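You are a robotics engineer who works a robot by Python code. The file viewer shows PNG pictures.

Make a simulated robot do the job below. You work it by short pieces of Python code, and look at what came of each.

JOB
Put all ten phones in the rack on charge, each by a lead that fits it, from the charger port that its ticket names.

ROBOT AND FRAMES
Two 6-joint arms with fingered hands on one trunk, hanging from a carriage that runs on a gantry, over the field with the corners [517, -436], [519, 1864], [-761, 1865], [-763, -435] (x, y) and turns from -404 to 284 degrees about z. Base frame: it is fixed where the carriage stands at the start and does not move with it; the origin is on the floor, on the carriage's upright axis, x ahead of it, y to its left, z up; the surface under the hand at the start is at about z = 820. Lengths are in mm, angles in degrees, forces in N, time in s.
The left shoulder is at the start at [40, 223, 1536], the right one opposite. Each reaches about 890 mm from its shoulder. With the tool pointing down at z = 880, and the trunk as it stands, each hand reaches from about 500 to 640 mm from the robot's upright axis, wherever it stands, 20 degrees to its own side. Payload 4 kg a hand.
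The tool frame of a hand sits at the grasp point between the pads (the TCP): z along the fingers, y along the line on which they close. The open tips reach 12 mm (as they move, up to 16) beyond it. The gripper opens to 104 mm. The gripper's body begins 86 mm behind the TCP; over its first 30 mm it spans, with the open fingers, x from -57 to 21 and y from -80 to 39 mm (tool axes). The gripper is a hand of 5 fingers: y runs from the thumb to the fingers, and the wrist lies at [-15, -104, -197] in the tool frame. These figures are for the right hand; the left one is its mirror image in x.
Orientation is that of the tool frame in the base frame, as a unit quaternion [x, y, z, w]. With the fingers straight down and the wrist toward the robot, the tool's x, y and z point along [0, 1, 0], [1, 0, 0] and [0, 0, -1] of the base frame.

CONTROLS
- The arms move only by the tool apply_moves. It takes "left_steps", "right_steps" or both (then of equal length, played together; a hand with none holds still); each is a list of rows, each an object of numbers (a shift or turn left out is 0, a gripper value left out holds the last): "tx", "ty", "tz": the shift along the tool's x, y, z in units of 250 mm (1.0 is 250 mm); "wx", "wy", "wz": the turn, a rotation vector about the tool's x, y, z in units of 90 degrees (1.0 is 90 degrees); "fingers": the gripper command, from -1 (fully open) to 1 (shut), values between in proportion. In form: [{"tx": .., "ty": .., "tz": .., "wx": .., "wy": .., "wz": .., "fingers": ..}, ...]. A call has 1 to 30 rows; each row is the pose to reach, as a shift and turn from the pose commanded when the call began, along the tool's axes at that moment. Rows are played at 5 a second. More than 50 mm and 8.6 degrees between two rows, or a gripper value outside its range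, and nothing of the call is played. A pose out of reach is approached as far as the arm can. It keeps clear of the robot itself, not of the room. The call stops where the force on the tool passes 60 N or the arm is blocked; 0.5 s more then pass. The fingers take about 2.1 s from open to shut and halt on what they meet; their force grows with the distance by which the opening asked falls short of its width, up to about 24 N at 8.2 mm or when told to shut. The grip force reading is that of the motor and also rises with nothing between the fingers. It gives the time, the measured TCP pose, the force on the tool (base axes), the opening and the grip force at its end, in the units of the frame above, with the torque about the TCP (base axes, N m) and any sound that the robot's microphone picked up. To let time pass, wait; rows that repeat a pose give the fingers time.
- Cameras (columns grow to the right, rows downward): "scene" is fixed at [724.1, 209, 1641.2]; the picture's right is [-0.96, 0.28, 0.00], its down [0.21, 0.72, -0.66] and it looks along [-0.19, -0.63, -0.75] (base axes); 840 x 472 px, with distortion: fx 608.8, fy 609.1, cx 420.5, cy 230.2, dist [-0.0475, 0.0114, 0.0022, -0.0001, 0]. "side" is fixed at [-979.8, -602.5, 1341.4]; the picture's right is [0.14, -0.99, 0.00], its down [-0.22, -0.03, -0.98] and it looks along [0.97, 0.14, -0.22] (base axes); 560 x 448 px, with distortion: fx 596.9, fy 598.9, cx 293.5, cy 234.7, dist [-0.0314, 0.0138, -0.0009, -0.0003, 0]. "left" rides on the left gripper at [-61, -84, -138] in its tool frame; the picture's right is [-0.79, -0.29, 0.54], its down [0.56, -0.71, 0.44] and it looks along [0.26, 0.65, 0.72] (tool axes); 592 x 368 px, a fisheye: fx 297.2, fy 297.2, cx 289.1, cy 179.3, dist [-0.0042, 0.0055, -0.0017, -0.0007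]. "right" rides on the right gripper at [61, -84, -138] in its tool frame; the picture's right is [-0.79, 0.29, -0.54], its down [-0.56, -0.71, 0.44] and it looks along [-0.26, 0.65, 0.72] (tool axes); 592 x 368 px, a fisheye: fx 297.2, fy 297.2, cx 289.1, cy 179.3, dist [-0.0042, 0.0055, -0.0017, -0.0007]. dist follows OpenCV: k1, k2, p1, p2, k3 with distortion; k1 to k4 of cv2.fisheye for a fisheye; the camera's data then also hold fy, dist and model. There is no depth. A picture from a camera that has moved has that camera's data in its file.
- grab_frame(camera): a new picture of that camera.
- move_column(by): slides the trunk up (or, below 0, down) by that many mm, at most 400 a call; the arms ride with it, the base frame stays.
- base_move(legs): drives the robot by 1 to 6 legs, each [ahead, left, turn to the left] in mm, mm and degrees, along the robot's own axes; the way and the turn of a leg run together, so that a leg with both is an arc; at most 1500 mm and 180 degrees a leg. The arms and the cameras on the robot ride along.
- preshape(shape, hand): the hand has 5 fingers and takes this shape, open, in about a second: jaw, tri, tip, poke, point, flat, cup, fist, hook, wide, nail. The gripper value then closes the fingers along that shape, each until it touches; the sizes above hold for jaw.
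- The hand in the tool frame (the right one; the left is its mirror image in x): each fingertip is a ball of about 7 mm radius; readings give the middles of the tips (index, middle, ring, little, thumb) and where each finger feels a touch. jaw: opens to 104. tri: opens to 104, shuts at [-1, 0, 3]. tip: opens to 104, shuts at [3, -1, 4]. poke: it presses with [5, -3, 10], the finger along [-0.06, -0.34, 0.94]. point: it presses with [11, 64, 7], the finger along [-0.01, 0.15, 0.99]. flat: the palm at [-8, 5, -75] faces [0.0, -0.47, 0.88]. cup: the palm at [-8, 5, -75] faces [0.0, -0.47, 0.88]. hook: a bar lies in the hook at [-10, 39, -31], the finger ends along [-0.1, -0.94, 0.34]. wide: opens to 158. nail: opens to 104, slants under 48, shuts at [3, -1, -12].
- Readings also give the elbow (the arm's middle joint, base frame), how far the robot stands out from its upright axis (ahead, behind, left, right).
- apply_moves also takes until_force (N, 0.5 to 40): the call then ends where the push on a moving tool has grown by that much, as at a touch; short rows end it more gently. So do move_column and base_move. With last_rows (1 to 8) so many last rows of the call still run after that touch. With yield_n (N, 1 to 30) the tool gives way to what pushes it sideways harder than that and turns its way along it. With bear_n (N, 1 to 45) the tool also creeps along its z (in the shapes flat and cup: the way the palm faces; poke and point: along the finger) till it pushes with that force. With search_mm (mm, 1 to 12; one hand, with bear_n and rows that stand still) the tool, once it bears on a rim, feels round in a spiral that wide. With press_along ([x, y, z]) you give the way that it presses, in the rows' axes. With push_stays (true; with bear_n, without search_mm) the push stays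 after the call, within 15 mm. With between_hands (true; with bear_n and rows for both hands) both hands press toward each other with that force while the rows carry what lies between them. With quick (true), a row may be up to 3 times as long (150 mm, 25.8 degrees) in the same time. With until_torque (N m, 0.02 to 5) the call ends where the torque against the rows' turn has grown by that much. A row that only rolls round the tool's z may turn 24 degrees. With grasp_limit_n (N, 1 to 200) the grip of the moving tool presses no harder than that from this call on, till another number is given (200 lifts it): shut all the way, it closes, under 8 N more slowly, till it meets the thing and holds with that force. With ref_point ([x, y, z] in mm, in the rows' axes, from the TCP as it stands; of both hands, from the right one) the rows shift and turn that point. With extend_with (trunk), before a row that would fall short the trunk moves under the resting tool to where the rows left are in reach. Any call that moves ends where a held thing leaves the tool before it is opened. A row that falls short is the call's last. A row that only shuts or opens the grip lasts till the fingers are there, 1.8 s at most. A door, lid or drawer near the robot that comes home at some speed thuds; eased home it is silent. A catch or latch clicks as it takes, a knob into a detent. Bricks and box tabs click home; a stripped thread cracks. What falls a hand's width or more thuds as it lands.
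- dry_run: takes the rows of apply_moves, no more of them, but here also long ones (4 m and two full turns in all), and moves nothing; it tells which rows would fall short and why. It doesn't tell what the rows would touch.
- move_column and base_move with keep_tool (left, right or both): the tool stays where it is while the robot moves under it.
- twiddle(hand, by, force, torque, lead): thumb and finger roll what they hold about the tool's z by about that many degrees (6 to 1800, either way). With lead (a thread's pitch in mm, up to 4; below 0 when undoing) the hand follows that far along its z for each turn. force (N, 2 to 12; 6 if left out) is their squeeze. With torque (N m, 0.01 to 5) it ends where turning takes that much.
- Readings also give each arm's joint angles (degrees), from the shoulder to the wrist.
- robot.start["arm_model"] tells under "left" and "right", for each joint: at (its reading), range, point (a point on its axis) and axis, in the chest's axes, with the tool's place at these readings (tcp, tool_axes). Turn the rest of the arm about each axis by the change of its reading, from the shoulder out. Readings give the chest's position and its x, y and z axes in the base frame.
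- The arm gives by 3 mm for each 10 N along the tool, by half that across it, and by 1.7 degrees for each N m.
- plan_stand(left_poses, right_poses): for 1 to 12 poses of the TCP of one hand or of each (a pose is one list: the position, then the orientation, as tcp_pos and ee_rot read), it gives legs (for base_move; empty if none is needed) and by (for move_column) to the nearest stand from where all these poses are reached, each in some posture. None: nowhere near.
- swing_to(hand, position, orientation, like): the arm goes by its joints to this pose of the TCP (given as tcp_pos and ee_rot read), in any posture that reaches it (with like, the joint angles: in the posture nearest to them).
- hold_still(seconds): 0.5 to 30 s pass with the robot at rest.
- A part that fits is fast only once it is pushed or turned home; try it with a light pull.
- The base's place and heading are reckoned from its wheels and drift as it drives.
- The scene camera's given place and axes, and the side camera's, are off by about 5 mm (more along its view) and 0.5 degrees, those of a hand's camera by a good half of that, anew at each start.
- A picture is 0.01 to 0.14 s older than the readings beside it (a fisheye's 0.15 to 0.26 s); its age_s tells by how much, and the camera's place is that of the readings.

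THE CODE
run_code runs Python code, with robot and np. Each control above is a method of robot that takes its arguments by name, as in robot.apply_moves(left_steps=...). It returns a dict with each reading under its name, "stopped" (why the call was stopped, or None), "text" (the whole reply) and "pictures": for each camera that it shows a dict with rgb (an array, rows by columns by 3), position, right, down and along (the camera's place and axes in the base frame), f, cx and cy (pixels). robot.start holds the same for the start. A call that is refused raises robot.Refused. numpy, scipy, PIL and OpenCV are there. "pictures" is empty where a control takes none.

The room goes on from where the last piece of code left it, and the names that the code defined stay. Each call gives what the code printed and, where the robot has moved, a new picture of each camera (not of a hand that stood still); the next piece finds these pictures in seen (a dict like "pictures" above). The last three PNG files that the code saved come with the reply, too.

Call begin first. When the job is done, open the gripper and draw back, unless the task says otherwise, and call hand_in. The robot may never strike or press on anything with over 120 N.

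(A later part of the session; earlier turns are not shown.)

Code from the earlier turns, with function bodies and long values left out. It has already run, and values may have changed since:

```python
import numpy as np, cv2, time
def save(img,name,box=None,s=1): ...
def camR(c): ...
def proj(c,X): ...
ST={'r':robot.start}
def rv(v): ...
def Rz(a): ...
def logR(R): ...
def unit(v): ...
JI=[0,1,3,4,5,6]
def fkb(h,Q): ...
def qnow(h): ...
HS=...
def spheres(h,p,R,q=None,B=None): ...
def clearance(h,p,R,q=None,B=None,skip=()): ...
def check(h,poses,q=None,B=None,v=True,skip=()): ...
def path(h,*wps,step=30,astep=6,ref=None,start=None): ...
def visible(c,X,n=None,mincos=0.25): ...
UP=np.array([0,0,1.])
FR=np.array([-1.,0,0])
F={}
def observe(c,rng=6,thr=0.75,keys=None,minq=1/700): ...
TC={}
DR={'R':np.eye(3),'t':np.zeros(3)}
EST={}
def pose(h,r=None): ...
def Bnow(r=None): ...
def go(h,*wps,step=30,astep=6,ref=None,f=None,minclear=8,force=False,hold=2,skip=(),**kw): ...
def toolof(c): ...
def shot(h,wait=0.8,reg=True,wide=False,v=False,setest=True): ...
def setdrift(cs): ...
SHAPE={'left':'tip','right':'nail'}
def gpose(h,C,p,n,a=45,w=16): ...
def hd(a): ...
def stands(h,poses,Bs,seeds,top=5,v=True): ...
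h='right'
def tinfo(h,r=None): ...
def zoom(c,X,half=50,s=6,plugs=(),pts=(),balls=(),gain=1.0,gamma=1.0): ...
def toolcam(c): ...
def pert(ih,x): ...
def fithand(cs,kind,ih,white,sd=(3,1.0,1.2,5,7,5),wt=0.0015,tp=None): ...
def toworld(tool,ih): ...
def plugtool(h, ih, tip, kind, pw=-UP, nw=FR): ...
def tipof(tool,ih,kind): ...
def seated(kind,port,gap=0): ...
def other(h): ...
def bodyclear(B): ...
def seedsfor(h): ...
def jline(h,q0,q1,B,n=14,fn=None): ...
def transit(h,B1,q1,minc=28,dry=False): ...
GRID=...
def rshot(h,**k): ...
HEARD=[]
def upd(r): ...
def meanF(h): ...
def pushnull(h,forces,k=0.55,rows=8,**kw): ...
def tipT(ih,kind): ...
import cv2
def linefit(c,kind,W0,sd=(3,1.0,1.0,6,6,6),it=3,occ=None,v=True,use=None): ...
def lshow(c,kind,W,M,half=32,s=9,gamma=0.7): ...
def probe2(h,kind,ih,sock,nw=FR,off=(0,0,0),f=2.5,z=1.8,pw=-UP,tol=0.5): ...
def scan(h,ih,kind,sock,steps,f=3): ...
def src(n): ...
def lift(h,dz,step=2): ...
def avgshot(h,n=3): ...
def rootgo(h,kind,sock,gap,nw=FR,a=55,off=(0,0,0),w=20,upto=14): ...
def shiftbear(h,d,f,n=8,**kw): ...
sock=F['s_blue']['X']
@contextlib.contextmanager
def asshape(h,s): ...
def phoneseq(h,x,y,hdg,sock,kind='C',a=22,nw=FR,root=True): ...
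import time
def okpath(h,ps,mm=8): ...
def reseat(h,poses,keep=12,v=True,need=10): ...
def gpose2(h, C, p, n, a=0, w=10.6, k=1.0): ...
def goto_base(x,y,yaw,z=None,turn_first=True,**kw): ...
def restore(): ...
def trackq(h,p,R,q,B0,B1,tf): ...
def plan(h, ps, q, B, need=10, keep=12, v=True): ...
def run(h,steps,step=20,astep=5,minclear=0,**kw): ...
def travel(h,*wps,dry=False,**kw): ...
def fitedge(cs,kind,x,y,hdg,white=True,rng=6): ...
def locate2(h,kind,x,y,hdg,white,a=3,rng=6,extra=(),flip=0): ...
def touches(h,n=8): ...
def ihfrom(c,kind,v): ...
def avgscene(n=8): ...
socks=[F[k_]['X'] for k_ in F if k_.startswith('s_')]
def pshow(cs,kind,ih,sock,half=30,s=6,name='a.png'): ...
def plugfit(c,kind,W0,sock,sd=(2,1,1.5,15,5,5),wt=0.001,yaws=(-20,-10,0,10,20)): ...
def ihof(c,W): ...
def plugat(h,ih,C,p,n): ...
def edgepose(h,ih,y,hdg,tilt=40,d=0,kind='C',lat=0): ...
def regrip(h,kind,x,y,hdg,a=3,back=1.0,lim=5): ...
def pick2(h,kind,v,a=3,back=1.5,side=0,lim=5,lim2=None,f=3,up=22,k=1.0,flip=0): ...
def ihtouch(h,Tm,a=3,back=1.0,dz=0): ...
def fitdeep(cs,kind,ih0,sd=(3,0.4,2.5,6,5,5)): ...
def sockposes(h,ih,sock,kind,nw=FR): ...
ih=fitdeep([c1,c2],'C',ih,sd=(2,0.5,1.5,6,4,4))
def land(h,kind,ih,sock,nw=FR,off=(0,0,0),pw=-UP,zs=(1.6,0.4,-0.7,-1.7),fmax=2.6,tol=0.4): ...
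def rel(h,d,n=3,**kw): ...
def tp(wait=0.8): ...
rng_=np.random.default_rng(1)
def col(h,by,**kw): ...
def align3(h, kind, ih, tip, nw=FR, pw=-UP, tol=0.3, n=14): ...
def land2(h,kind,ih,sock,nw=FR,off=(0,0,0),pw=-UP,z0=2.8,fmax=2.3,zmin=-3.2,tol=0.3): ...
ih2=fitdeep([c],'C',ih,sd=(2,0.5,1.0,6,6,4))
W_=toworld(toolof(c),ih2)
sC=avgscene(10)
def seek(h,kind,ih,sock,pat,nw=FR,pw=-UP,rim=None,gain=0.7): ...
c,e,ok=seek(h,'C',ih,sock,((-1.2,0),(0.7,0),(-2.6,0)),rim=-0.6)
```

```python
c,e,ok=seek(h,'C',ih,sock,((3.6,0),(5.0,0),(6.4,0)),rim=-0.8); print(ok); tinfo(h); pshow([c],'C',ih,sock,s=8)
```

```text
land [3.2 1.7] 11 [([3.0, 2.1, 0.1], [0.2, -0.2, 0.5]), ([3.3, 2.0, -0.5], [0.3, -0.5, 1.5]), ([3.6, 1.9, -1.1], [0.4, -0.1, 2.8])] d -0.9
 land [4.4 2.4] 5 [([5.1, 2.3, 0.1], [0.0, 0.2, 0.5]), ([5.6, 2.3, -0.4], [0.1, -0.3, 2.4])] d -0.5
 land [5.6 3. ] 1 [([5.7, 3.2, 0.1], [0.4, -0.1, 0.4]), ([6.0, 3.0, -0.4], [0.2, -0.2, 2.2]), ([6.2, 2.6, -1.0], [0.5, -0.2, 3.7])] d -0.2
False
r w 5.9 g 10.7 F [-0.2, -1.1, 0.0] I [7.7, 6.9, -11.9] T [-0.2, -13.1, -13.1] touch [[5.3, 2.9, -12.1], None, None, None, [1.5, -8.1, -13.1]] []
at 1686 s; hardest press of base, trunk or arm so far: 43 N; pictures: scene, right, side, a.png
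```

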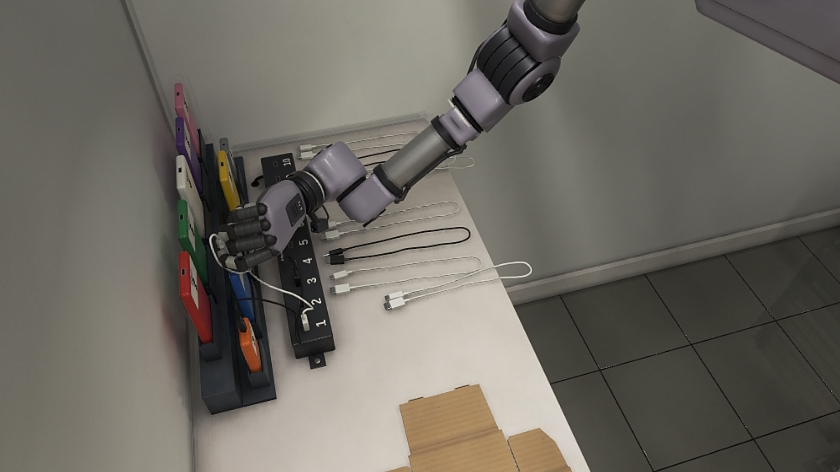

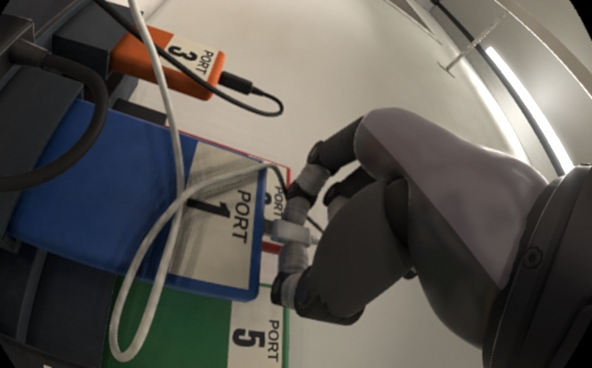

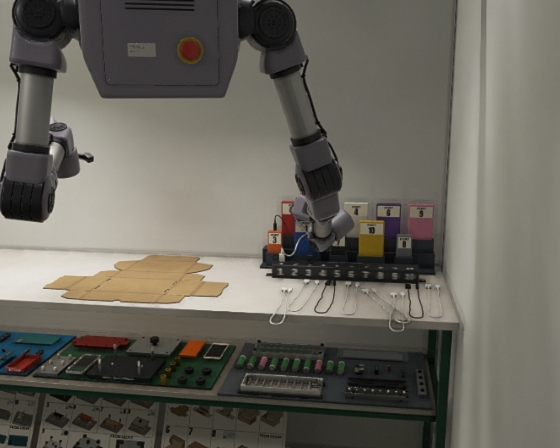

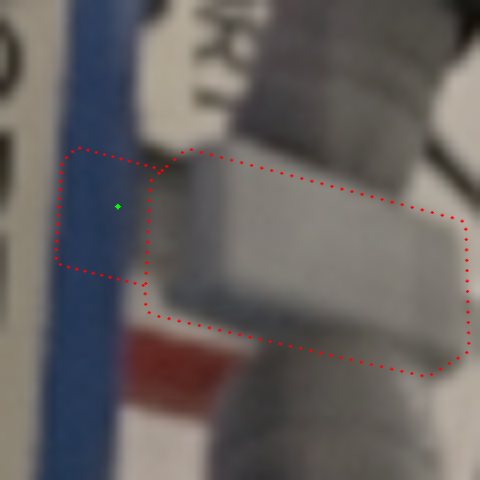

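```python
c,e,ok=seek(h,'C',ih,sock,((1.2,-1.0),(1.2,1.0),(1.2,-2.0)),rim=-1.0); print(ok); tinfo(h); pshow([c],'C',ih,sock,s=8)
```

```text
land [ 1.5 -0.3] 4 [([2.4, -0.4, -0.3], [0.2, -0.3, 1.6]), ([2.6, -0.4, -1.0], [0.2, -0.4, 1.2]), ([2.9, -0.5, -1.8], [0.2, -0.2, 2.7])] d -1.7
 land [0.6 1.4] 1 [([1.0, 0.7, -0.5], [0.5, 0.4, 2.0]), ([1.4, 0.6, -1.1], [0.7, 0.5, 2.4])] d -1.1
 land [ 2.  -1.2] 13 [([2.4, -1.1, -0.3], [0.2, 0.6, 1.6]), ([3.1, -1.0, -0.8], [0.4, -0.1, 2.7])] d -0.7
False
r w 5.9 g 11.0 F [-0.2, -0.1, -0.2] I [7.7, 6.9, -11.9] T [-0.2, -13.1, -13.1] touch [[6.0, 2.7, -12.3], None, None, None, [2.7, -7.6, -13.4]] []
at 1727 s; hardest press of base, trunk or arm so far: 43 N; pictures: scene, right, side, a.png
```

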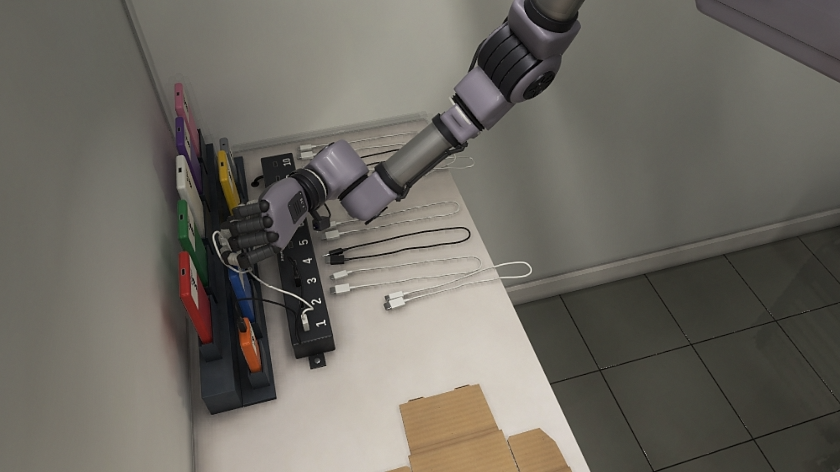

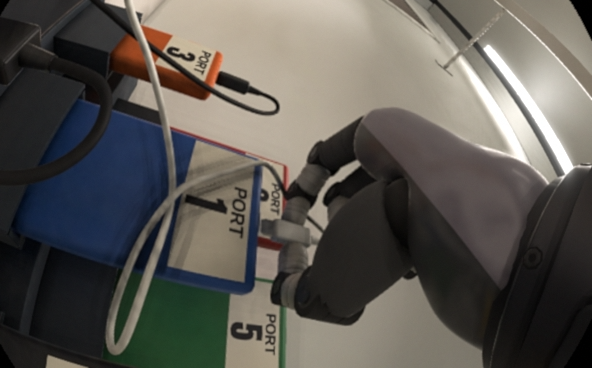

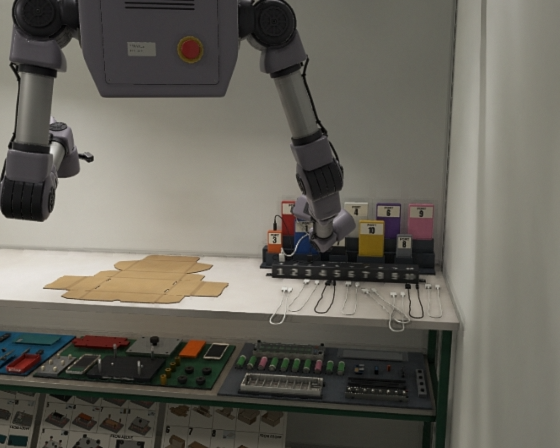

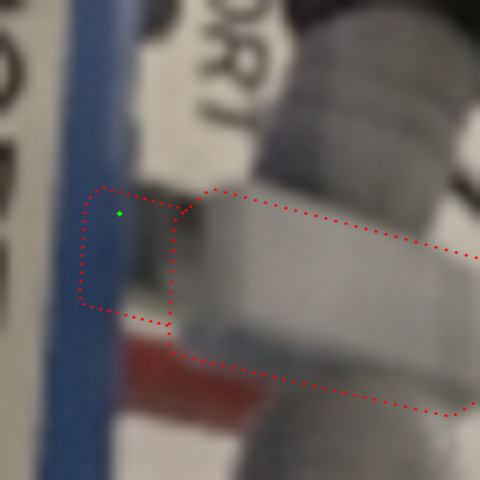

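```python
c,e,d,tot=land2(h,'C',ih,sock,off=(1.7,-0.2,0)); cs=[c]; n0=len(HEARD)
if d<-1.2:
    for f_ in (4.5,6.5):
        pushnull(h,(f_,),k=0.5); c=rshot(h); cs.append(c); print(tipof(toolof(c),ih,'C')-sock)
        if len(HEARD)>n0: break
save(np.hstack([zoom(c_,sock+[0,0,10],28,7,[seated('C',sock,5)],[sock],gamma=0.75) for c_ in cs]),'a.png')
```

```text
land [ 1.7 -0.2] 1 [([2.3, -0.1, 0.0], [-0.3, 0.2, 0.9]), ([2.8, -0.2, -0.7], [0.0, -0.1, 1.9]), ([2.7, -0.5, -1.7], [-0.0, 0.0, 2.4])] d -1.8
  F [ 0.31 -0.01  2.52] -> push 4.5
r w 5.2 g 11.3 F [0.76, 0.94, 3.46] I [7.7, 6.9, -11.9] T [-2.6, -11.8, -13.4] touch [[5.1, 2.9, -11.8], None, None, None, [-0.1, -7.5, -12.9]] [] 
[ 3.18  0.29 -3.66]
  F [0.4  0.59 3.37] -> push 6.5
r w 4.6 g 10.6 F [1.02, 1.78, 6.04] I [7.7, 6.9, -11.9] T [-2.6, -11.8, -13.4] touch [[5.0, 4.6, -12.1], None, None, None, [-0.1, -7.2, -13.2]] [] 
[ 3.7   0.25 -5.56]
at 1741 s; hardest press of base, trunk or arm so far: 43 N; pictures: scene, right, left, side, a.png
```

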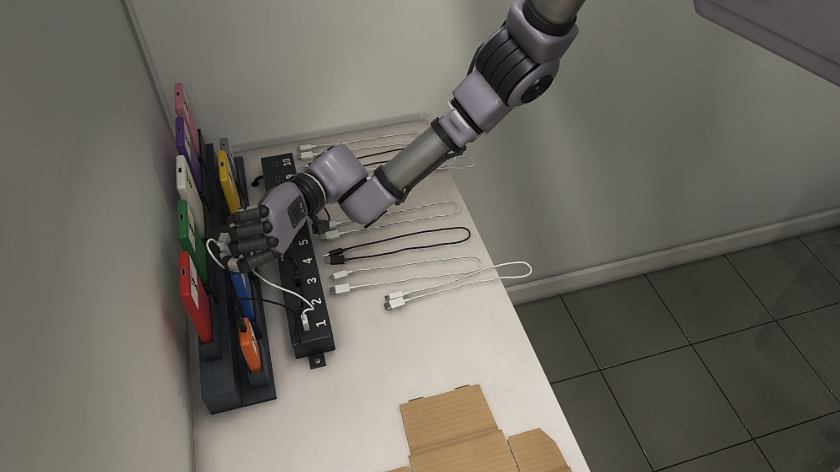

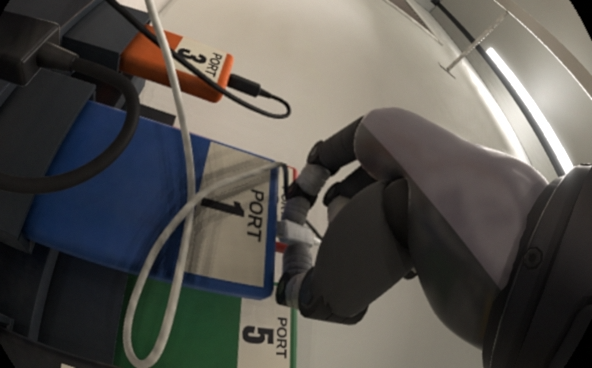

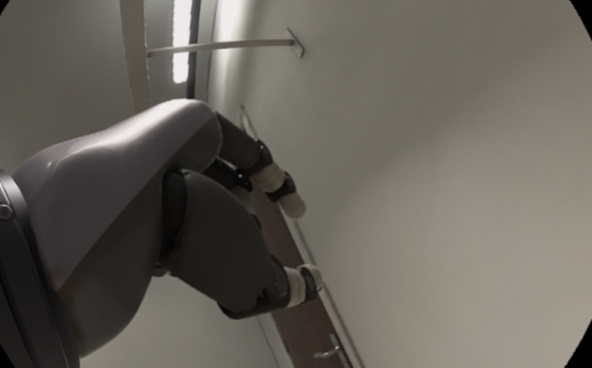

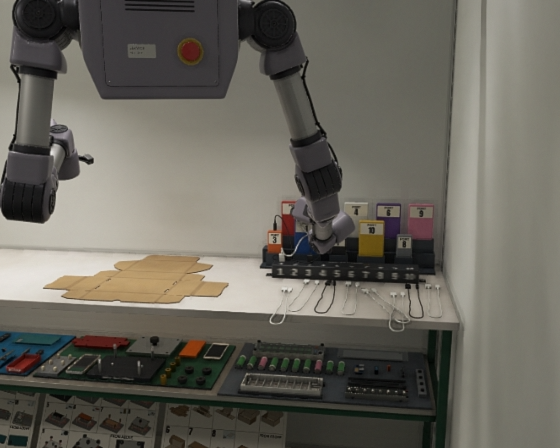

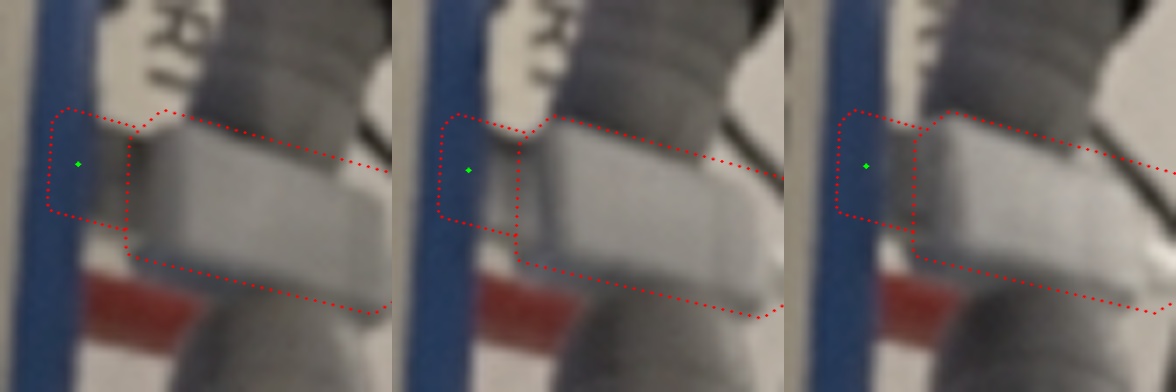

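```python
cs=[]; n0=len(HEARD)
def st(h,kind,sock,tag=''):
    c=rshot(h); t=ST['r'].get(h+'_touch'); p,R=toolof(c)
    m=p+R@np.mean([t[0],t[4]],0)-sock if t and t[0] is not None and t[4] is not None else None
    print(tag,'pinch',m,'F',meanF(h),'w',ST['r'][h+'_grip_width'],'g',ST['r'][h+'_grip_force']); return c
cs.append(st(h,'C',sock,'now'))
for d_,f_ in (((-2,0),3),((-2,0),3),((-1.5,0),4.5)):
    shiftbear(h,d_,f_); cs.append(st(h,'C',sock,str(d_)))
save(np.hstack([zoom(c_,sock+[0,0,10],28,5,[seated('C',sock,5)],[sock],gamma=0.75) for c_ in cs]),'a.png')
```

```text
now pinch [ 4.88  0.99 14.99] F [1.21 1.6  5.81] w 4.6 g 10.6
(-2, 0) pinch [ 2.64  1.46 16.11] F [0.96 1.22 3.5 ] w 4.6 g 10.6
(-2, 0) pinch [ 0.37  1.28 16.96] F [0.14 1.01 2.69] w 4.7 g 11.3
(-1.5, 0) pinch [-0.53  2.39 16.76] F [1.42 0.76 4.54] w 4.5 g 11.7
at 1750 s; hardest press of base, trunk or arm so far: 43 N; pictures: scene, right, side, a.png
```

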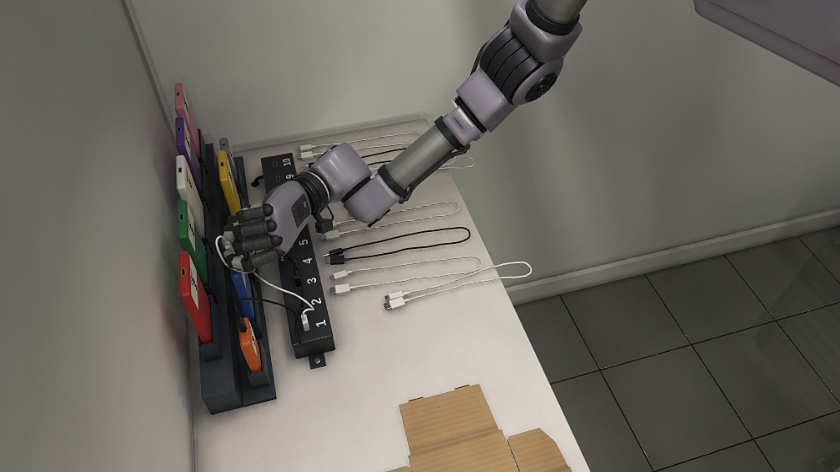

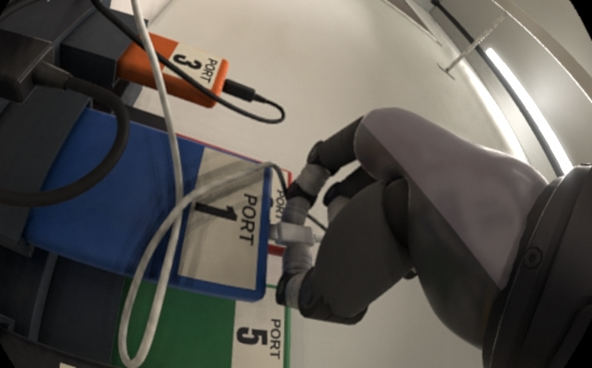

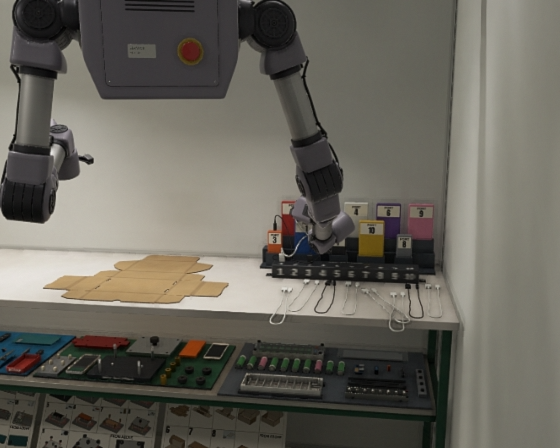

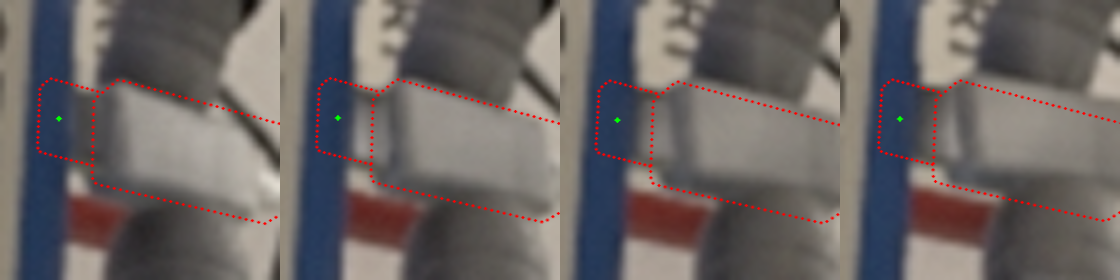

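```python
lift(h,6,2); c=rshot(h); go(h,plugtool(h,ih,sock+[-28,8,22],'C'),step=6); c=avgshot(h,4); tinfo(h); Tm=touches(h,6); print(Tm)
best=None
for yw in (0,12,24):
    i0=pert(ih,np.array([-2,0,-1,yw,0,0.])); x,s_=fithand([c],'C',i0,True,sd=(2,0.7,1.5,6,6,4)); print(yw,x,round(s_,3))
    if best is None or s_>best[0]: best=(s_,pert(i0,x))
ih=best[1]; print(ih)
save(np.hstack([zoom(toolcam(c),ih[0]+4*ih[1],28,8,pl) for pl in ([('C',*ih)],[])]),'a.png')
upd(robot.preshape(shape='poke',hand='left')); SHAPE['left']='poke'; print(ST['r']['left_fingertips'],ST['r']['left_grip_width'])
print(GRID['left'].min(0),GRID['left'].max(0),seedsfor('left'))
for n in ['jline','armspheres','armclear','tclear','bodyclear','jrows','swing','corr','pnp','rawpose','tipsw','fingerocc','visible','occluded']: print(src(n))
```

```text
off target by 3.3 1.6 []
r w 4.9 g 10.6 F [0.42, 0.04, -0.17] I [7.7, 6.9, -11.9] T [-2.6, -11.8, -13.4] touch [[4.5, 3.4, -12.0], None, None, None, [0.3, -7.6, -13.1]] [] 
[[  5.15   4.1  -12.17]
 [ -0.25  -7.98 -12.97]]
0 [ 0.52 -0.33 -0.31  4.25 -5.1   3.84] 0.203
12 [ 0.97 -0.07  0.22 -7.85 -6.37  6.45] 0.201
24 [ 0.41 -0.52  1.05 -3.39 -1.14  4.4 ] 0.174
(array([  3.12,  -2.54, -12.57]), array([ 0.94, -0.35, -0.03]), array([ 0.02,  0.13, -0.99]))
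[[-5.9, 5.9, 5.2], [10.5, -3.4, -41.7], [25.7, -6.2, -49.3], [41.9, -8.6, -55.3], [-9.9, -0.2, -38.7]] 0.3
[ -50. -420. 1340. -130.] [ 200.   80. 1590.   10.] [[   0.   20.    0.   70.  120.   60.  -30.]
 [   0.   20.    0.   70.  -50.  -60.  130.]
 [   0.   20.    0.   70.  -30.   40.    0.]
 [   0.   20.    0.   70.  -90.   65.  105.]
 [   0.   20.    0.   70.   90.  -55. -100.]
 [   0.   20.    0.   70.    0.  -50.   20.]
 [   0.   20.    0.   70.  130.   60. -130.]
 [   0.   20.    0.   70.  -50.  -60. -130.]
 [   0.   20.    0.   70.  130.   70.   30.]]
#71 def jline(h,q0,q1,B,n=14,fn=None):
    fn=fn or (lambda q:clearance(h,*armspheres(h,q,B),q,B)[0]); return min(fn(q0+(q1-q0)*s) for s in np.linspace(0,1,n)[1:])

#68 def armspheres(h,q,B):
    pp,RR,_,_=fkb(h,np.array(q,float)[None]); Rc=Rz(B[3]); return Rc@pp[0]+B[:3],Rc@RR[0]

#19 def armclear(h,Q,B):
    pts=np.einsum('nij,nkj->nki',Rzb(B[:,3]),fkb(h,Q)[2])+B[:,None,:3]; sh,el,wr=pts[:,1],pts[:,2],pts[:,4]; cl=np.full(len(Q),1e9)
    for C,r in [(sh,95),(sh*.5+el*.5,65),(el,85),(el*.7+wr*.3,70),(el*.4+wr*.6,50)]:
        cl=np.minimum(cl,np.min([C[:,1]-WALLY,WALLX-C[:,0],np.hypot(np.maximum(C[:,2]-TZ-30,0),np.maximum(415-C[:,0],0)),np.hypot(np.maximum(C[:,2]-1060,0),np.maximum(800-C[:,0],0))],0)-r)
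    return cl

#68 def tclear(h,q,B):
    p,R=armspheres(h,q,B); C,r=spheres(h,p,R,q,B); d0=clearance(h,p,R,q,B)[0]
    lo=np.array([735,-900,0.]); hi=np.array([1000,-270,1060.]); dd=np.maximum(lo-C,C-hi); d=np.linalg.norm(np.maximum(dd,0),axis=1)+np.minimum(dd.max(1),0)-r
    return min(d0,d.min()+25)

#68 def bodyclear(B):
    P_=np.array([[a,b,0] for a in (-95,95) for b in (-295,295)])@Rz(B[3]).T+B[:3]; return min((P_[:,1]-WALLY).min(),(WALLX-P_[:,0]).min())

#71 def jrows(h,q1):
    ps,cl=jposes(h,[q1],step=30,astep=6.5); c0=clearance(h,*pose(h),qnow(h),Bnow())[0]
    if cl[0]<min(20,c0-5): raise RuntimeError('joint path too close %s'%(cl,))
    r=play(h,ps+[ps[-1]]*2); e=qnow(h)-q1
    if np.abs(e).max()>14: raise RuntimeError('joints off %s asked %s %s'%(np.round(qnow(h)),np.round(q1),rest(r)))

#21 def swing(h,p,R,like):
    pb=DR['R'].T@(np.array(p)-DR['t']); r=upd(robot.swing_to(hand=h,position=[float(x) for x in pb],orientation=quat(DR['R'].T@R),like=[float(x) for x in like])); EST[h]=None
    if r['stopped']: print('STOPPED',r['stopped'])
    return r

#14 def corr(c,dl):
    # camera corrected by dl = (shift in camera axes, rotation vector in camera axes)
    o=dict(c); R=camR(c); o['position']=c['position']+R@dl[:3]; R=R@rv(dl[3:6]); o['right'],o['down'],o['along']=R.T; return o

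#19 def pnp(c,ob,sp=1.0,sr=0.12):
    X=np.array([F[k]['X'] for k,_,_ in ob]); U=np.array([u for _,u,_ in ob])
    fn=lambda x:np.concatenate([((proj(corr(c,x),X)-U)/0.1).ravel(),x/np.array([sp]*3+[sr]*3)])
    s=least_squares(fn,np.zeros(6),loss='soft_l1',f_scale=1.5)
    return corr(c,s.x),np.linalg.norm(proj(corr(c,s.x),X)-U,axis=1)

#19 def rawpose(h,r=None):
    r=r or ST['r']; return np.array(r[h+'_tcp_pos'],float), Rot.from_quat(r[h+'_ee_rot']).as_matrix()

#23 def tipsw(h,c=None):
    p,R=pose(h) if c is None else toolof(c); t=np.array(ST['r'][h+'_fingertips']); return [p+R@t[0],p+R@t[4]]

#35 def fingerocc(c,h,tp):
    ct=toolcam(c); I,T=np.array(tp[0]),np.array(tp[4]); sx=1 if h=='right' else -1
    Bs_=[(I+k*np.array([0.1*sx,0.9,-0.42])*3,7.3) for k in range(6)]+[(T+k*np.array([0,-0.9,-0.42])*3,8.3) for k in range(7)]
    UV=np.array([proj(ct,b) for b,_ in Bs_]); RR=np.array([r*ct['f']/np.linalg.norm(b-ct['position']) for b,r in Bs_])+1.0
    def occ(pts):
        u=pts[:,0] if h=='right' else 578-pts[:,0]
        return (np.linalg.norm(pts[:,None]-UV,axis=2)<RR).any(1)|(u>316-(pts[:,1]-235)*0.45)
    return occ

#14 def visible(c,X,n=None,mincos=0.25):
    uv=proj(c,X); H,W=c['rgb'].shape[:2]
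    d=np.array(X)-c['position']
    if d@c['along']<20 or not(10<uv[0]<W-10 and 10<uv[1]<H-10): return False
    if c.get('hand') and (handmask(c['hand'],uv) or np.hypot(uv[0]-296,uv[1]-184)>305): return False
    if n is not None and -(d@n)/np.linalg.norm(d)<mincos: return False
    return True

#16 def occluded(c,X,skip=None):
    o=c['position']; d=X-o
    for k,(x,y,z,w) in PH.items():
        if k==skip: continue
        for xx in (x-11,x+3):
            t=(xx-o[0])/d[0] if abs(d[0])>1e-6 else -1
            if 0<t<0.97:
                P_=o+t*d
                if abs(P_[1]-y)<w+8 and P_[2]<z+10: return True
    return False
at 1759 s; hardest press of base, trunk or arm so far: 43 N; pictures: scene, right, left, side, a.png
```

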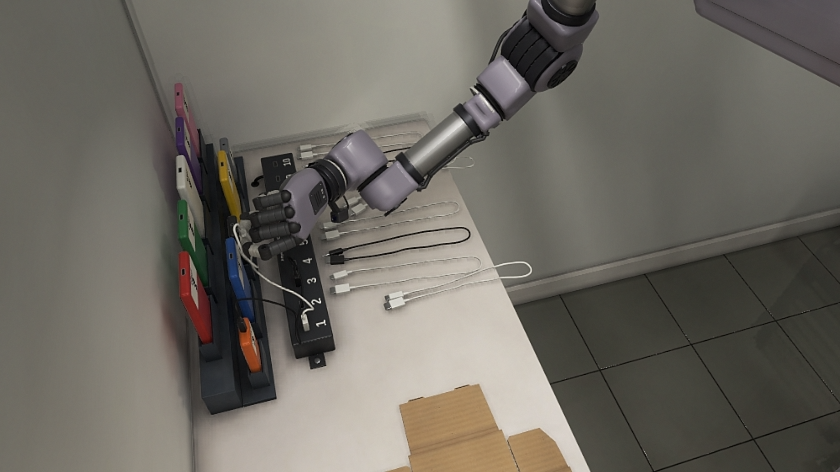

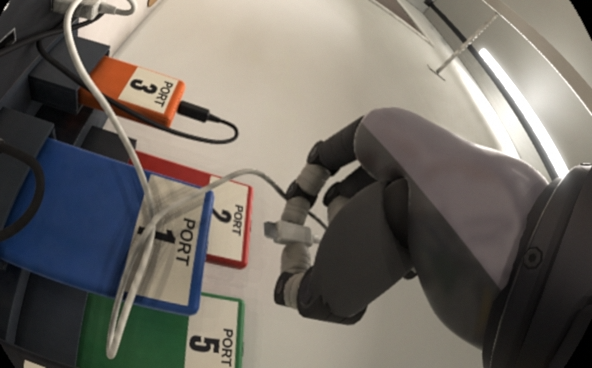

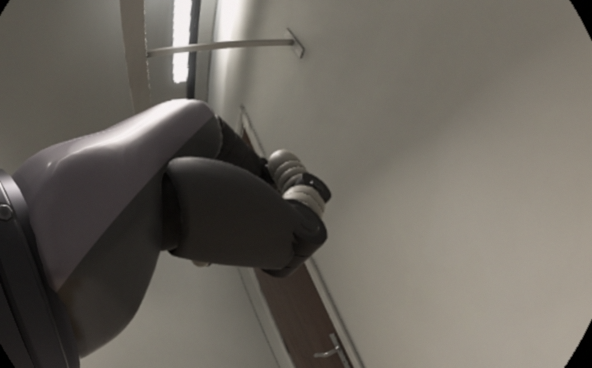

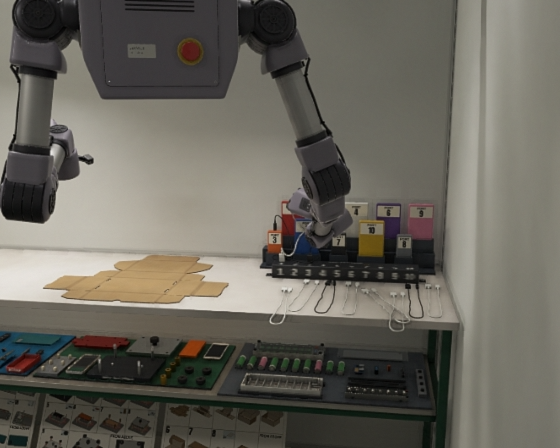

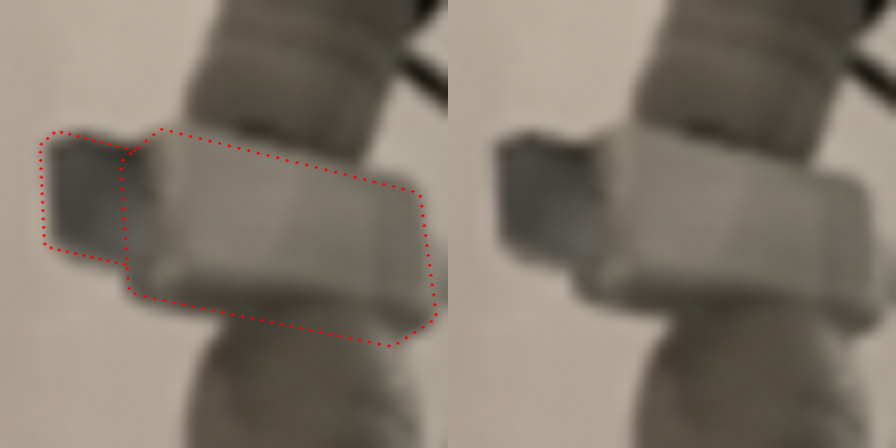

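```python
OTH={}
_clear0=clearance
def clearance(h,p,R,q=None,B=None,skip=()):
    best=_clear0(h,p,R,q,B,skip)
    if OTH.get(h) is not None and 'hand' not in skip:
        C,r=spheres(h,p,R,q,B); Co,ro=OTH[h]; d=np.linalg.norm(C[:,None]-Co[None],axis=2)-r[:,None]-ro[None]; i,j=np.unravel_index(d.argmin(),d.shape)
        if d[i,j]<best[0]: best=(round(float(d[i,j]),1),'hand%d'%j,int(i))
    return best
def setother(h,on=True):
    o=other(h); OTH[h]=spheres(o,*pose(o),qnow(o),Bnow()) if on else None
HSN=HS.copy()
HSP=np.array([[-18,5,-95,36],[-18,-35,-115,38],[-15,-70,-150,42],[-15,-104,-197,60],[66,-92,-148,26],[10,33,-62,12],[9,28,-32,10],[7,15,-10,8],[0,-42,-72,17],[4,-36,-42,13],[8,-14,-38,11],[-10,33,-52,11],[-30,31,-56,11],[-48,26,-60,11],[-10,13,-32,10],[-28,10,-39,10],[-45,6,-46,10]],float)
def spheres(h,p,R,q=None,B=None):
    S_=(HSP if SHAPE[h]=='poke' else HSN).copy()
    if h=='left': S_[:,0]*=-1
    C=S_[:,:3]@R.T+p; r=S_[:,3]
    if q is not None:
        pts=fkb(h,np.array(q)[None])[2][0]@Rz(B[3]).T+B[:3]
        sh,el,wr=pts[1],pts[2],pts[4]
        ex=[(sh,95),(sh*.5+el*.5,65),(el,85),(el*.7+wr*.3,70),(el*.4+wr*.6,50),(el*.15+wr*.85,55)]
        C=np.vstack([C,[e[0] for e in ex]]); r=np.concatenate([r,[e[1] for e in ex]])
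    return C,r
def pokepose(h,X,th,ph,ps):
    # fingertip middle at X; the finger leans th from upright toward azimuth ph; the wrist side points to azimuth ps
    sx=1 if h=='right' else -1; fT=unit([-0.06*sx,-0.34,0.94]); yT=unit(np.array([0,-1.,0])-fT*(-fT[1])); tipc=np.array([5.9*sx,5.9,5.2])
    f=-(UP*np.cos(np.radians(th))+hd(ph)*np.sin(np.radians(th))); y=unit(hd(ps)-f*(f@hd(ps)))
    R=np.stack([f,y,np.cross(f,y)],1)@np.stack([fT,yT,np.cross(fT,yT)],1).T
    return np.array(X,float)-R@tipc,R
def twostand(h,ih,sock,kind,nw=FR,top=5,qh=None,angs=None):
    o=other(h); sg=1 if h=='right' else -1; G=GRID[h]; G=G[(G[:,3]>=-40)&(G[:,3]<=20)&(G[:,0]>=100)] if h=='right' else G[(G[:,3]<=0)&(G[:,3]>=-90)&(G[:,0]>=100)]
    hp=[plugtool(h,ih,sock+25*nw+[0,0,22],kind,nw=nw)]+sockposes(h,ih,sock,kind,nw)
    A=[a for a in stands(h,hp,G,[qnow(h) if qh is None else qh],v=False) if a[0]>=15 and bodyclear(a[1])>40]; Bs=np.array([a[1] for a in A]); res=[]
    Ch,rh=spheres(h,*hp[2])
    for th,ph,ps in angs or [(th,ph,ph+d) for th in (15,30) for ph in (60*sg,90*sg,120*sg) for d in (-45,0,45,90)]:
        g=pokepose(o,sock+[0,0,39],th,ph,ps); g2=pokepose(o,sock+[0,0,33],th,ph,ps); g0=pokepose(o,sock+[-15,sg*30,110],th,ph,ps); Co,ro=spheres(o,*g2)
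        hc=(np.linalg.norm(Co[:,None]-Ch[None],axis=2)-ro[:,None]-rh[None]).min(); ec=_clear0(o,*g2)[0]
        if hc<8 or ec<8: continue
        for b in stands(o,[g0,g,g2],Bs,seedsfor(o),v=False)[:40]:
            a=A[int(np.argmin(np.abs(Bs-b[1]).sum(1)))]; C1,r1=spheres(h,*hp[2],a[6],a[1]); C2,r2=spheres(o,*g2,b[6],b[1])
            ac=(np.linalg.norm(C2[:,None]-C1[None],axis=2)-r2[:,None]-r1[None]); ac=min(ac[17:].min(),ac[:,17:].min())
            res.append((min(a[0],b[0],ac/1.5,hc*1.5+5,ec*1.5+5)-th/15,b[1],(th,ph,ps),round(a[0]),round(b[0]),round(hc),round(ec),round(ac),a[5],b[5]))
    res.sort(key=lambda r:-r[0])
    for r in res[:top]: print(round(r[0]),*r[1:8],np.round(r[8][JI]).astype(int),np.round(r[9][JI]).astype(int))
    return res
t0=time.time(); res2=twostand(h,ih,sock,'C',top=8); print(time.time()-t0)
```

```text
12 [ 200. -170. 1340.  -10.] (15, 60, 105) 20 13 17 9 155 [ 17   2  63 -66  58  -5] [  44   -8   56 -122   74  123]
12 [ 200. -170. 1340.  -10.] (15, 60, 105) 20 13 17 9 155 [ 17   2  63 -66  58  -5] [  44   -8   56 -122   74  123]
12 [ 200. -270. 1340.    0.] (15, 60, 105) 17 13 17 9 150 [  8  -1  76 -66  47  -7] [  47   -8   51 -119   81  117]
12 [ 200. -270. 1340.    0.] (15, 60, 105) 17 13 17 9 150 [  8  -1  76 -66  47  -7] [  47   -8   51 -119   81  117]
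10 [ 150. -270. 1390.    0.] (15, 120, 120) 17 11 8 21 156 [ 18  -2  54 -57  52 -21] [  39  -10   53 -120   60  108]
10 [ 150. -270. 1390.    0.] (15, 120, 120) 17 11 8 21 156 [ 18  -2  54 -57  52 -21] [  40  -10   53 -120   60  108]
10 [ 150. -270. 1390.    0.] (15, 120, 120) 17 11 8 21 156 [ 18  -2  54 -57  52 -21] [  40  -10   53 -120   60  108]
10 [ 150. -270. 1340.    0.] (15, 120, 120) 17 11 8 21 152 [ 16  -1  65 -63  48 -10] [  42  -10   59 -124   64  116]
3.754824161529541
at 1759 s; hardest press of base, trunk or arm so far: 43 N; pictures: none, as the robot has not moved
```

```python
angs=[(th,ph,ph+d) for th in (10,20,30,40) for ph in (60,75,90,105,120) for d in (-20,0,20,40,60)]
res2=twostand(h,ih,sock,'C',top=0,angs=angs); seen_=set()
for r in res2:
    if r[2] in seen_: continue
    seen_.add(r[2]); print(round(r[0]),*r[1:8],np.round(r[8][JI]).astype(int),np.round(r[9][JI]).astype(int))
    if len(seen_)>9: break
```

```text
13 [ 200. -170. 1340.  -10.] (10, 75, 95) 20 13 15 14 159 [ 17   2  63 -66  58  -5] [  50   -8   48 -121   79  111]
12 [ 200. -170. 1340.  -10.] (10, 60, 100) 20 13 16 14 157 [ 17   2  63 -66  58  -5] [  48   -8   52 -124   78  118]
12 [ 200. -170. 1340.  -10.] (10, 120, 100) 20 12 13 23 155 [ 17   2  63 -66  58  -5] [  44   -9   60 -126   76  112]
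11 [ 200. -170. 1340.  -10.] (10, 105, 105) 20 12 14 20 154 [ 17   2  63 -66  58  -5] [  41   -9   63 -127   73  118]
11 [ 150. -270. 1340.    0.] (10, 75, 115) 17 12 16 15 155 [ 16  -1  65 -63  48 -10] [  50   -9   47 -125   71  119]
11 [ 200. -170. 1340.  -10.] (20, 120, 100) 20 13 12 22 152 [ 17   2  63 -66  58  -5] [  40   -8   60 -116   71  102]
11 [ 200. -270. 1440.    0.] (10, 90, 110) 17 12 15 17 159 [ 11  -2  54 -53  56 -28] [  38   -9   50 -121   70  104]
11 [ 200. -270. 1390.    0.] (20, 105, 105) 17 13 13 15 150 [  9  -2  66 -59  50 -17] [  39   -8   51 -110   73   97]
11 [ 200. -270. 1390.    0.] (20, 90, 110) 17 12 12 9 150 [  9  -2  66 -59  50 -17] [  37   -8   54 -112   71  106]
11 [ 150. -270. 1340.    0.] (10, 60, 120) 17 12 17 14 153 [ 16  -1  65 -63  48 -10] [  49   -9   52 -130   71  127]
at 1759 s; hardest press of base, trunk or arm so far: 43 N; pictures: none, as the robot has not moved
```

```python
r2=res2[0]; B1=r2[1]; ang=r2[2]
(mm,q_),tf=max([(trackq(h,*pose(h),qnow(h),Bnow(),B1,tf),tf) for tf in (True,False)],key=lambda r:r[0][0]); print(mm,q_,tf)
assert mm>8
goto_base(B1[0],B1[1],B1[3],B1[2],tf,keep_tool=h); c=rshot(h,wide=True,v=True); setdrift([c]); tinfo(h)
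L='left'; setother(L); gL=pokepose(L,sock+[-110,130,70],*ang)
o=stands(L,[gL,pokepose(L,sock+[-15,30,110],*ang)],Bnow()[None],[r2[9]],top=1)[0]
print(qnow(L),jline(L,qnow(L),o[5],Bnow())); transit(L,Bnow(),o[5],dry=True)
```

```text
21.683682449674926 [ 13.94   0.7    0.    71.41 -75.84  49.8    4.09] True
reg n 17 rms 0.29 shift [-0.74  0.98 -0.99] [-0.09 -0.13 -0.51]
drift yaw -0.48 at work [-2.28  1.68  0.  ]
r w 4.9 g 11.3 F [-0.37, -0.16, 0.09] I [7.7, 6.9, -11.9] T [-2.6, -11.8, -13.4] touch [[4.9, 3.2, -11.5], None, None, None, [0.2, -7.4, -13.5]] [] 
15 [ 202.42 -164.88 1340.3   -10.63] margin 15 clear 97 q5 79 [  26    1   82 -115   88  119] [  49   -8   49 -121   79  111]
[-10.3   9.    0.  123.9  97.3  29.4 -97.5] 78.7
transit via 0 clear [79. 45.] cap [79. 45.]
at 1768 s; hardest press of base, trunk or arm so far: 43 N; pictures: scene, left, side
```

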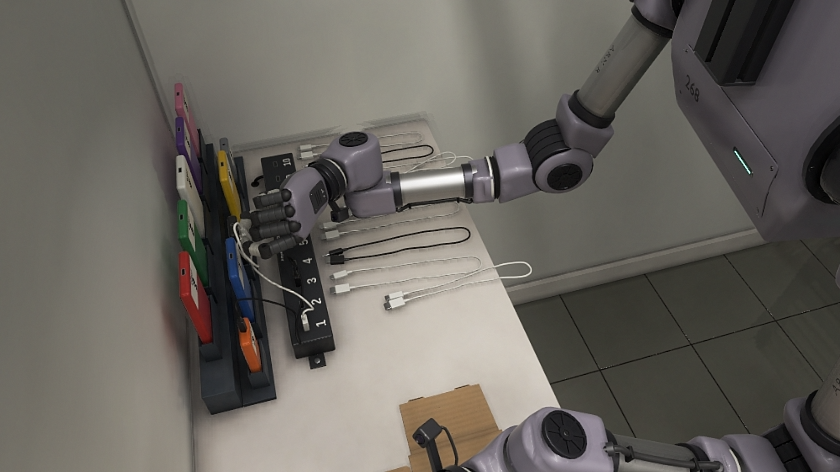

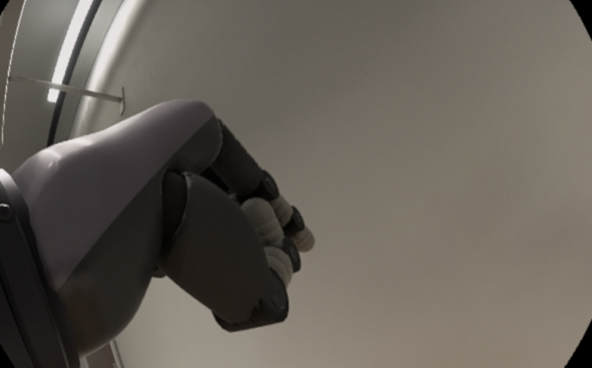

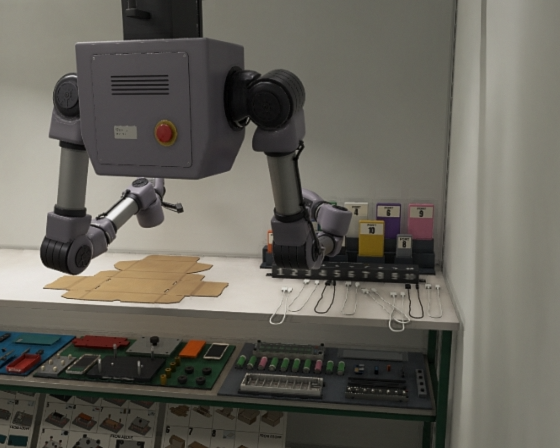

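```python
print(ST['r']['left_fingertips'],ST['r']['left_grip_width'])
transit(L,Bnow(),o[5]); go(L,gL); cL=shot(L,wide=True,v=True,setest=False); print(cL['n'],ST['r']['left_fingertips'])
im=cL['rgb'].copy()
for k_,f_ in F.items():
    if visible(cL,f_['X'],f_['n']): cv2.circle(im,tuple(int(round(x_)) for x_ in proj(cL,f_['X'])),1,(0,255,0),-1)
save(cv2.resize(im,None,fx=1.8,fy=1.8),'a.png')
```

```text
[[-4.7, -1.2, 2.4], [9.4, -3.2, -47.6], [26.2, -6.6, -54.9], [41.3, -10.0, -62.4], [-6.1, -3.0, -40.5]] 0.3
transit via 0 clear [79. 45.] cap [79. 45.]
reg n 7 rms 0.12 shift [-0.36 -6.99 -5.15] [-0.07  0.04  0.24]
7 [[-5.4, -2.6, 2.5], [9.4, -3.2, -47.6], [26.2, -6.6, -54.9], [41.3, -10.0, -62.4], [-6.1, -3.0, -40.5]]
at 1777 s; hardest press of base, trunk or arm so far: 43 N; pictures: scene, left, side, a.png
```

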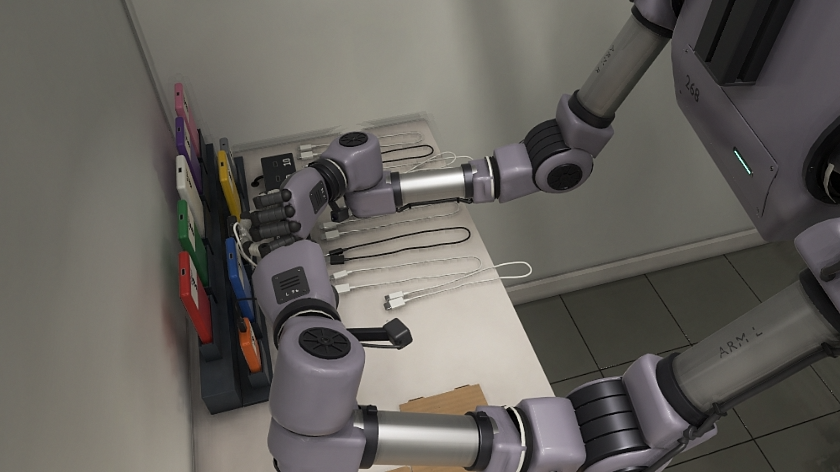

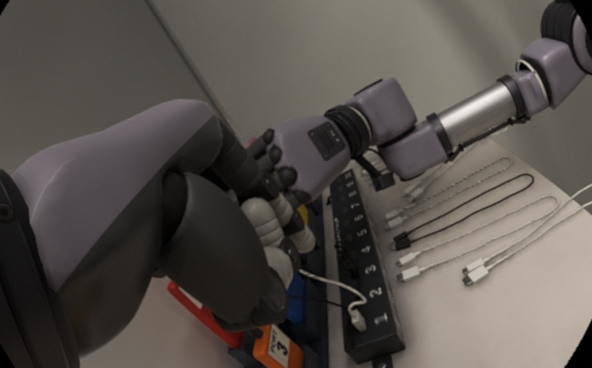

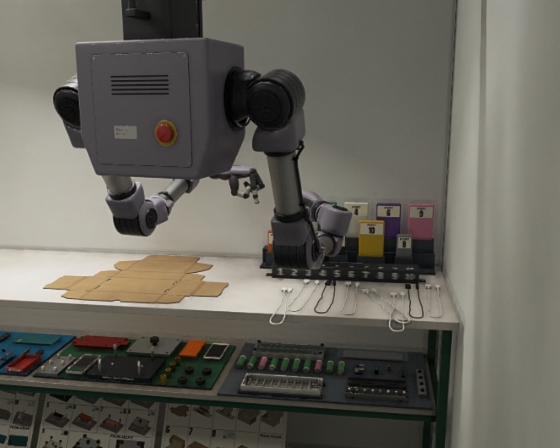

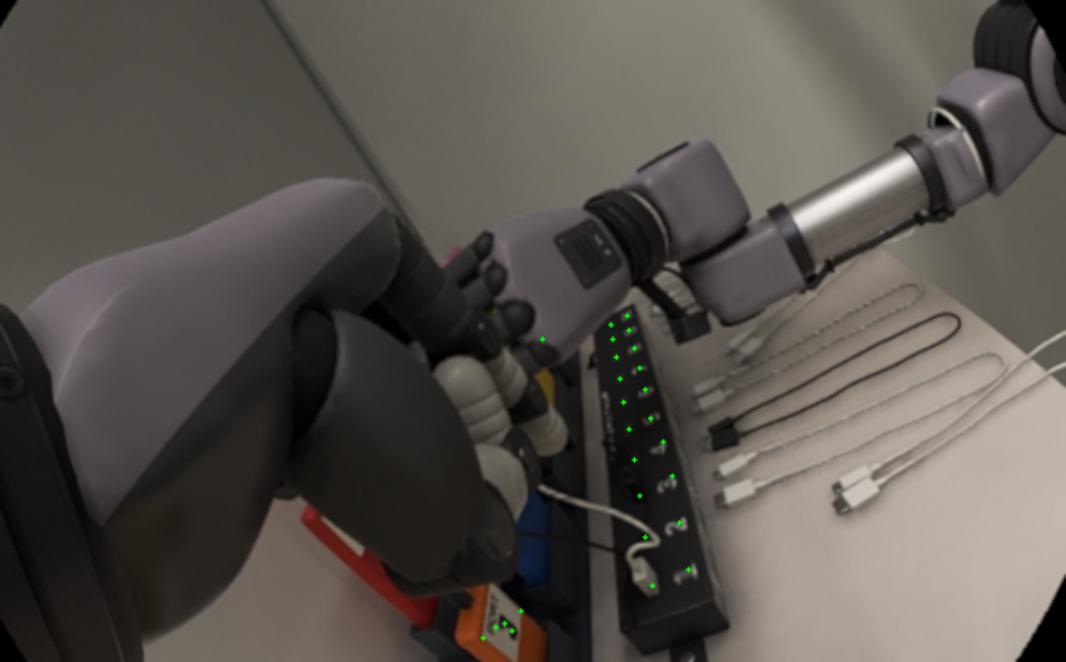

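```python
CAL=[]
def calshot():
    c=shot(L,wide=True,setest=False); 
    if c['n']>=6: CAL.append(c)
    return c['n']
rg=np.random.default_rng(3); ns=[]
with asshape(L,'nail'):
    cand=[]
    for X_,a_,yw in (((690,-260,960),60,-10),((700,-240,930),45,-20),((690,-230,960),30,-15),((690,-240,930),22,0),((700,-220,990),15,-25),((680,-260,980),40,10),((700,-230,1020),50,-30)):
        cand.append(gpose(L,X_,-UP,Rz(-yw)@FR,a_,10))
cand=[(gL[0]+[-30,0,-70],gL[1]),(gL[0]+[-40,30,-60],Rz(-20)@gL[1]),(gL[0]+[-50,0,-80],rv([0,-15,0])@Rz(-25)@gL[1])]+cand
for g_ in cand:
    ps=path(L,g_); o_=check(L,ps,v=False)
    if o_['bad'] or o_['clear'][0]<25 or o_['margin']<5 or o_['jump']>35: ns.append(('skip',o_['bad'],o_['clear'][:2],o_['margin'])); continue
    go(L,g_); ns.append(calshot())
print(ns)
for c in CAL:
    p,R=DR['R']@c['tp']+DR['t'],DR['R']@c['tR']; print(c['n'],R.T@(c['position']-p),logR(TC[L][1].T@R.T@camR(c)))
```

```text
off target by 7.2 10.4 ["left hand out of reach, approached as far as the arm can: row 8 (row 8: the arm would meet the robot's body; short by 3.0 mm and 4.0 degrees)"]
[4, 4, 0, ('skip', (9, 35), (51.2, 'hand5'), 0), ('skip', (11, 24), (68.0, 'hand5'), 0), ('skip', (12, 3), (70.0, 'hand5'), 0), ('skip', None, (56.0, 'table'), 1), ('skip', (12, 18), (71.0, 'hand5'), 0), 9, ('skip', (2, 9), (62.0, 'hand0'), 0)]
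9 [ -61.37  -77.84 -132.36] [-0.07  0.11 -0.4 ]
at 1787 s; hardest press of base, trunk or arm so far: 43 N; pictures: scene, left, side
```

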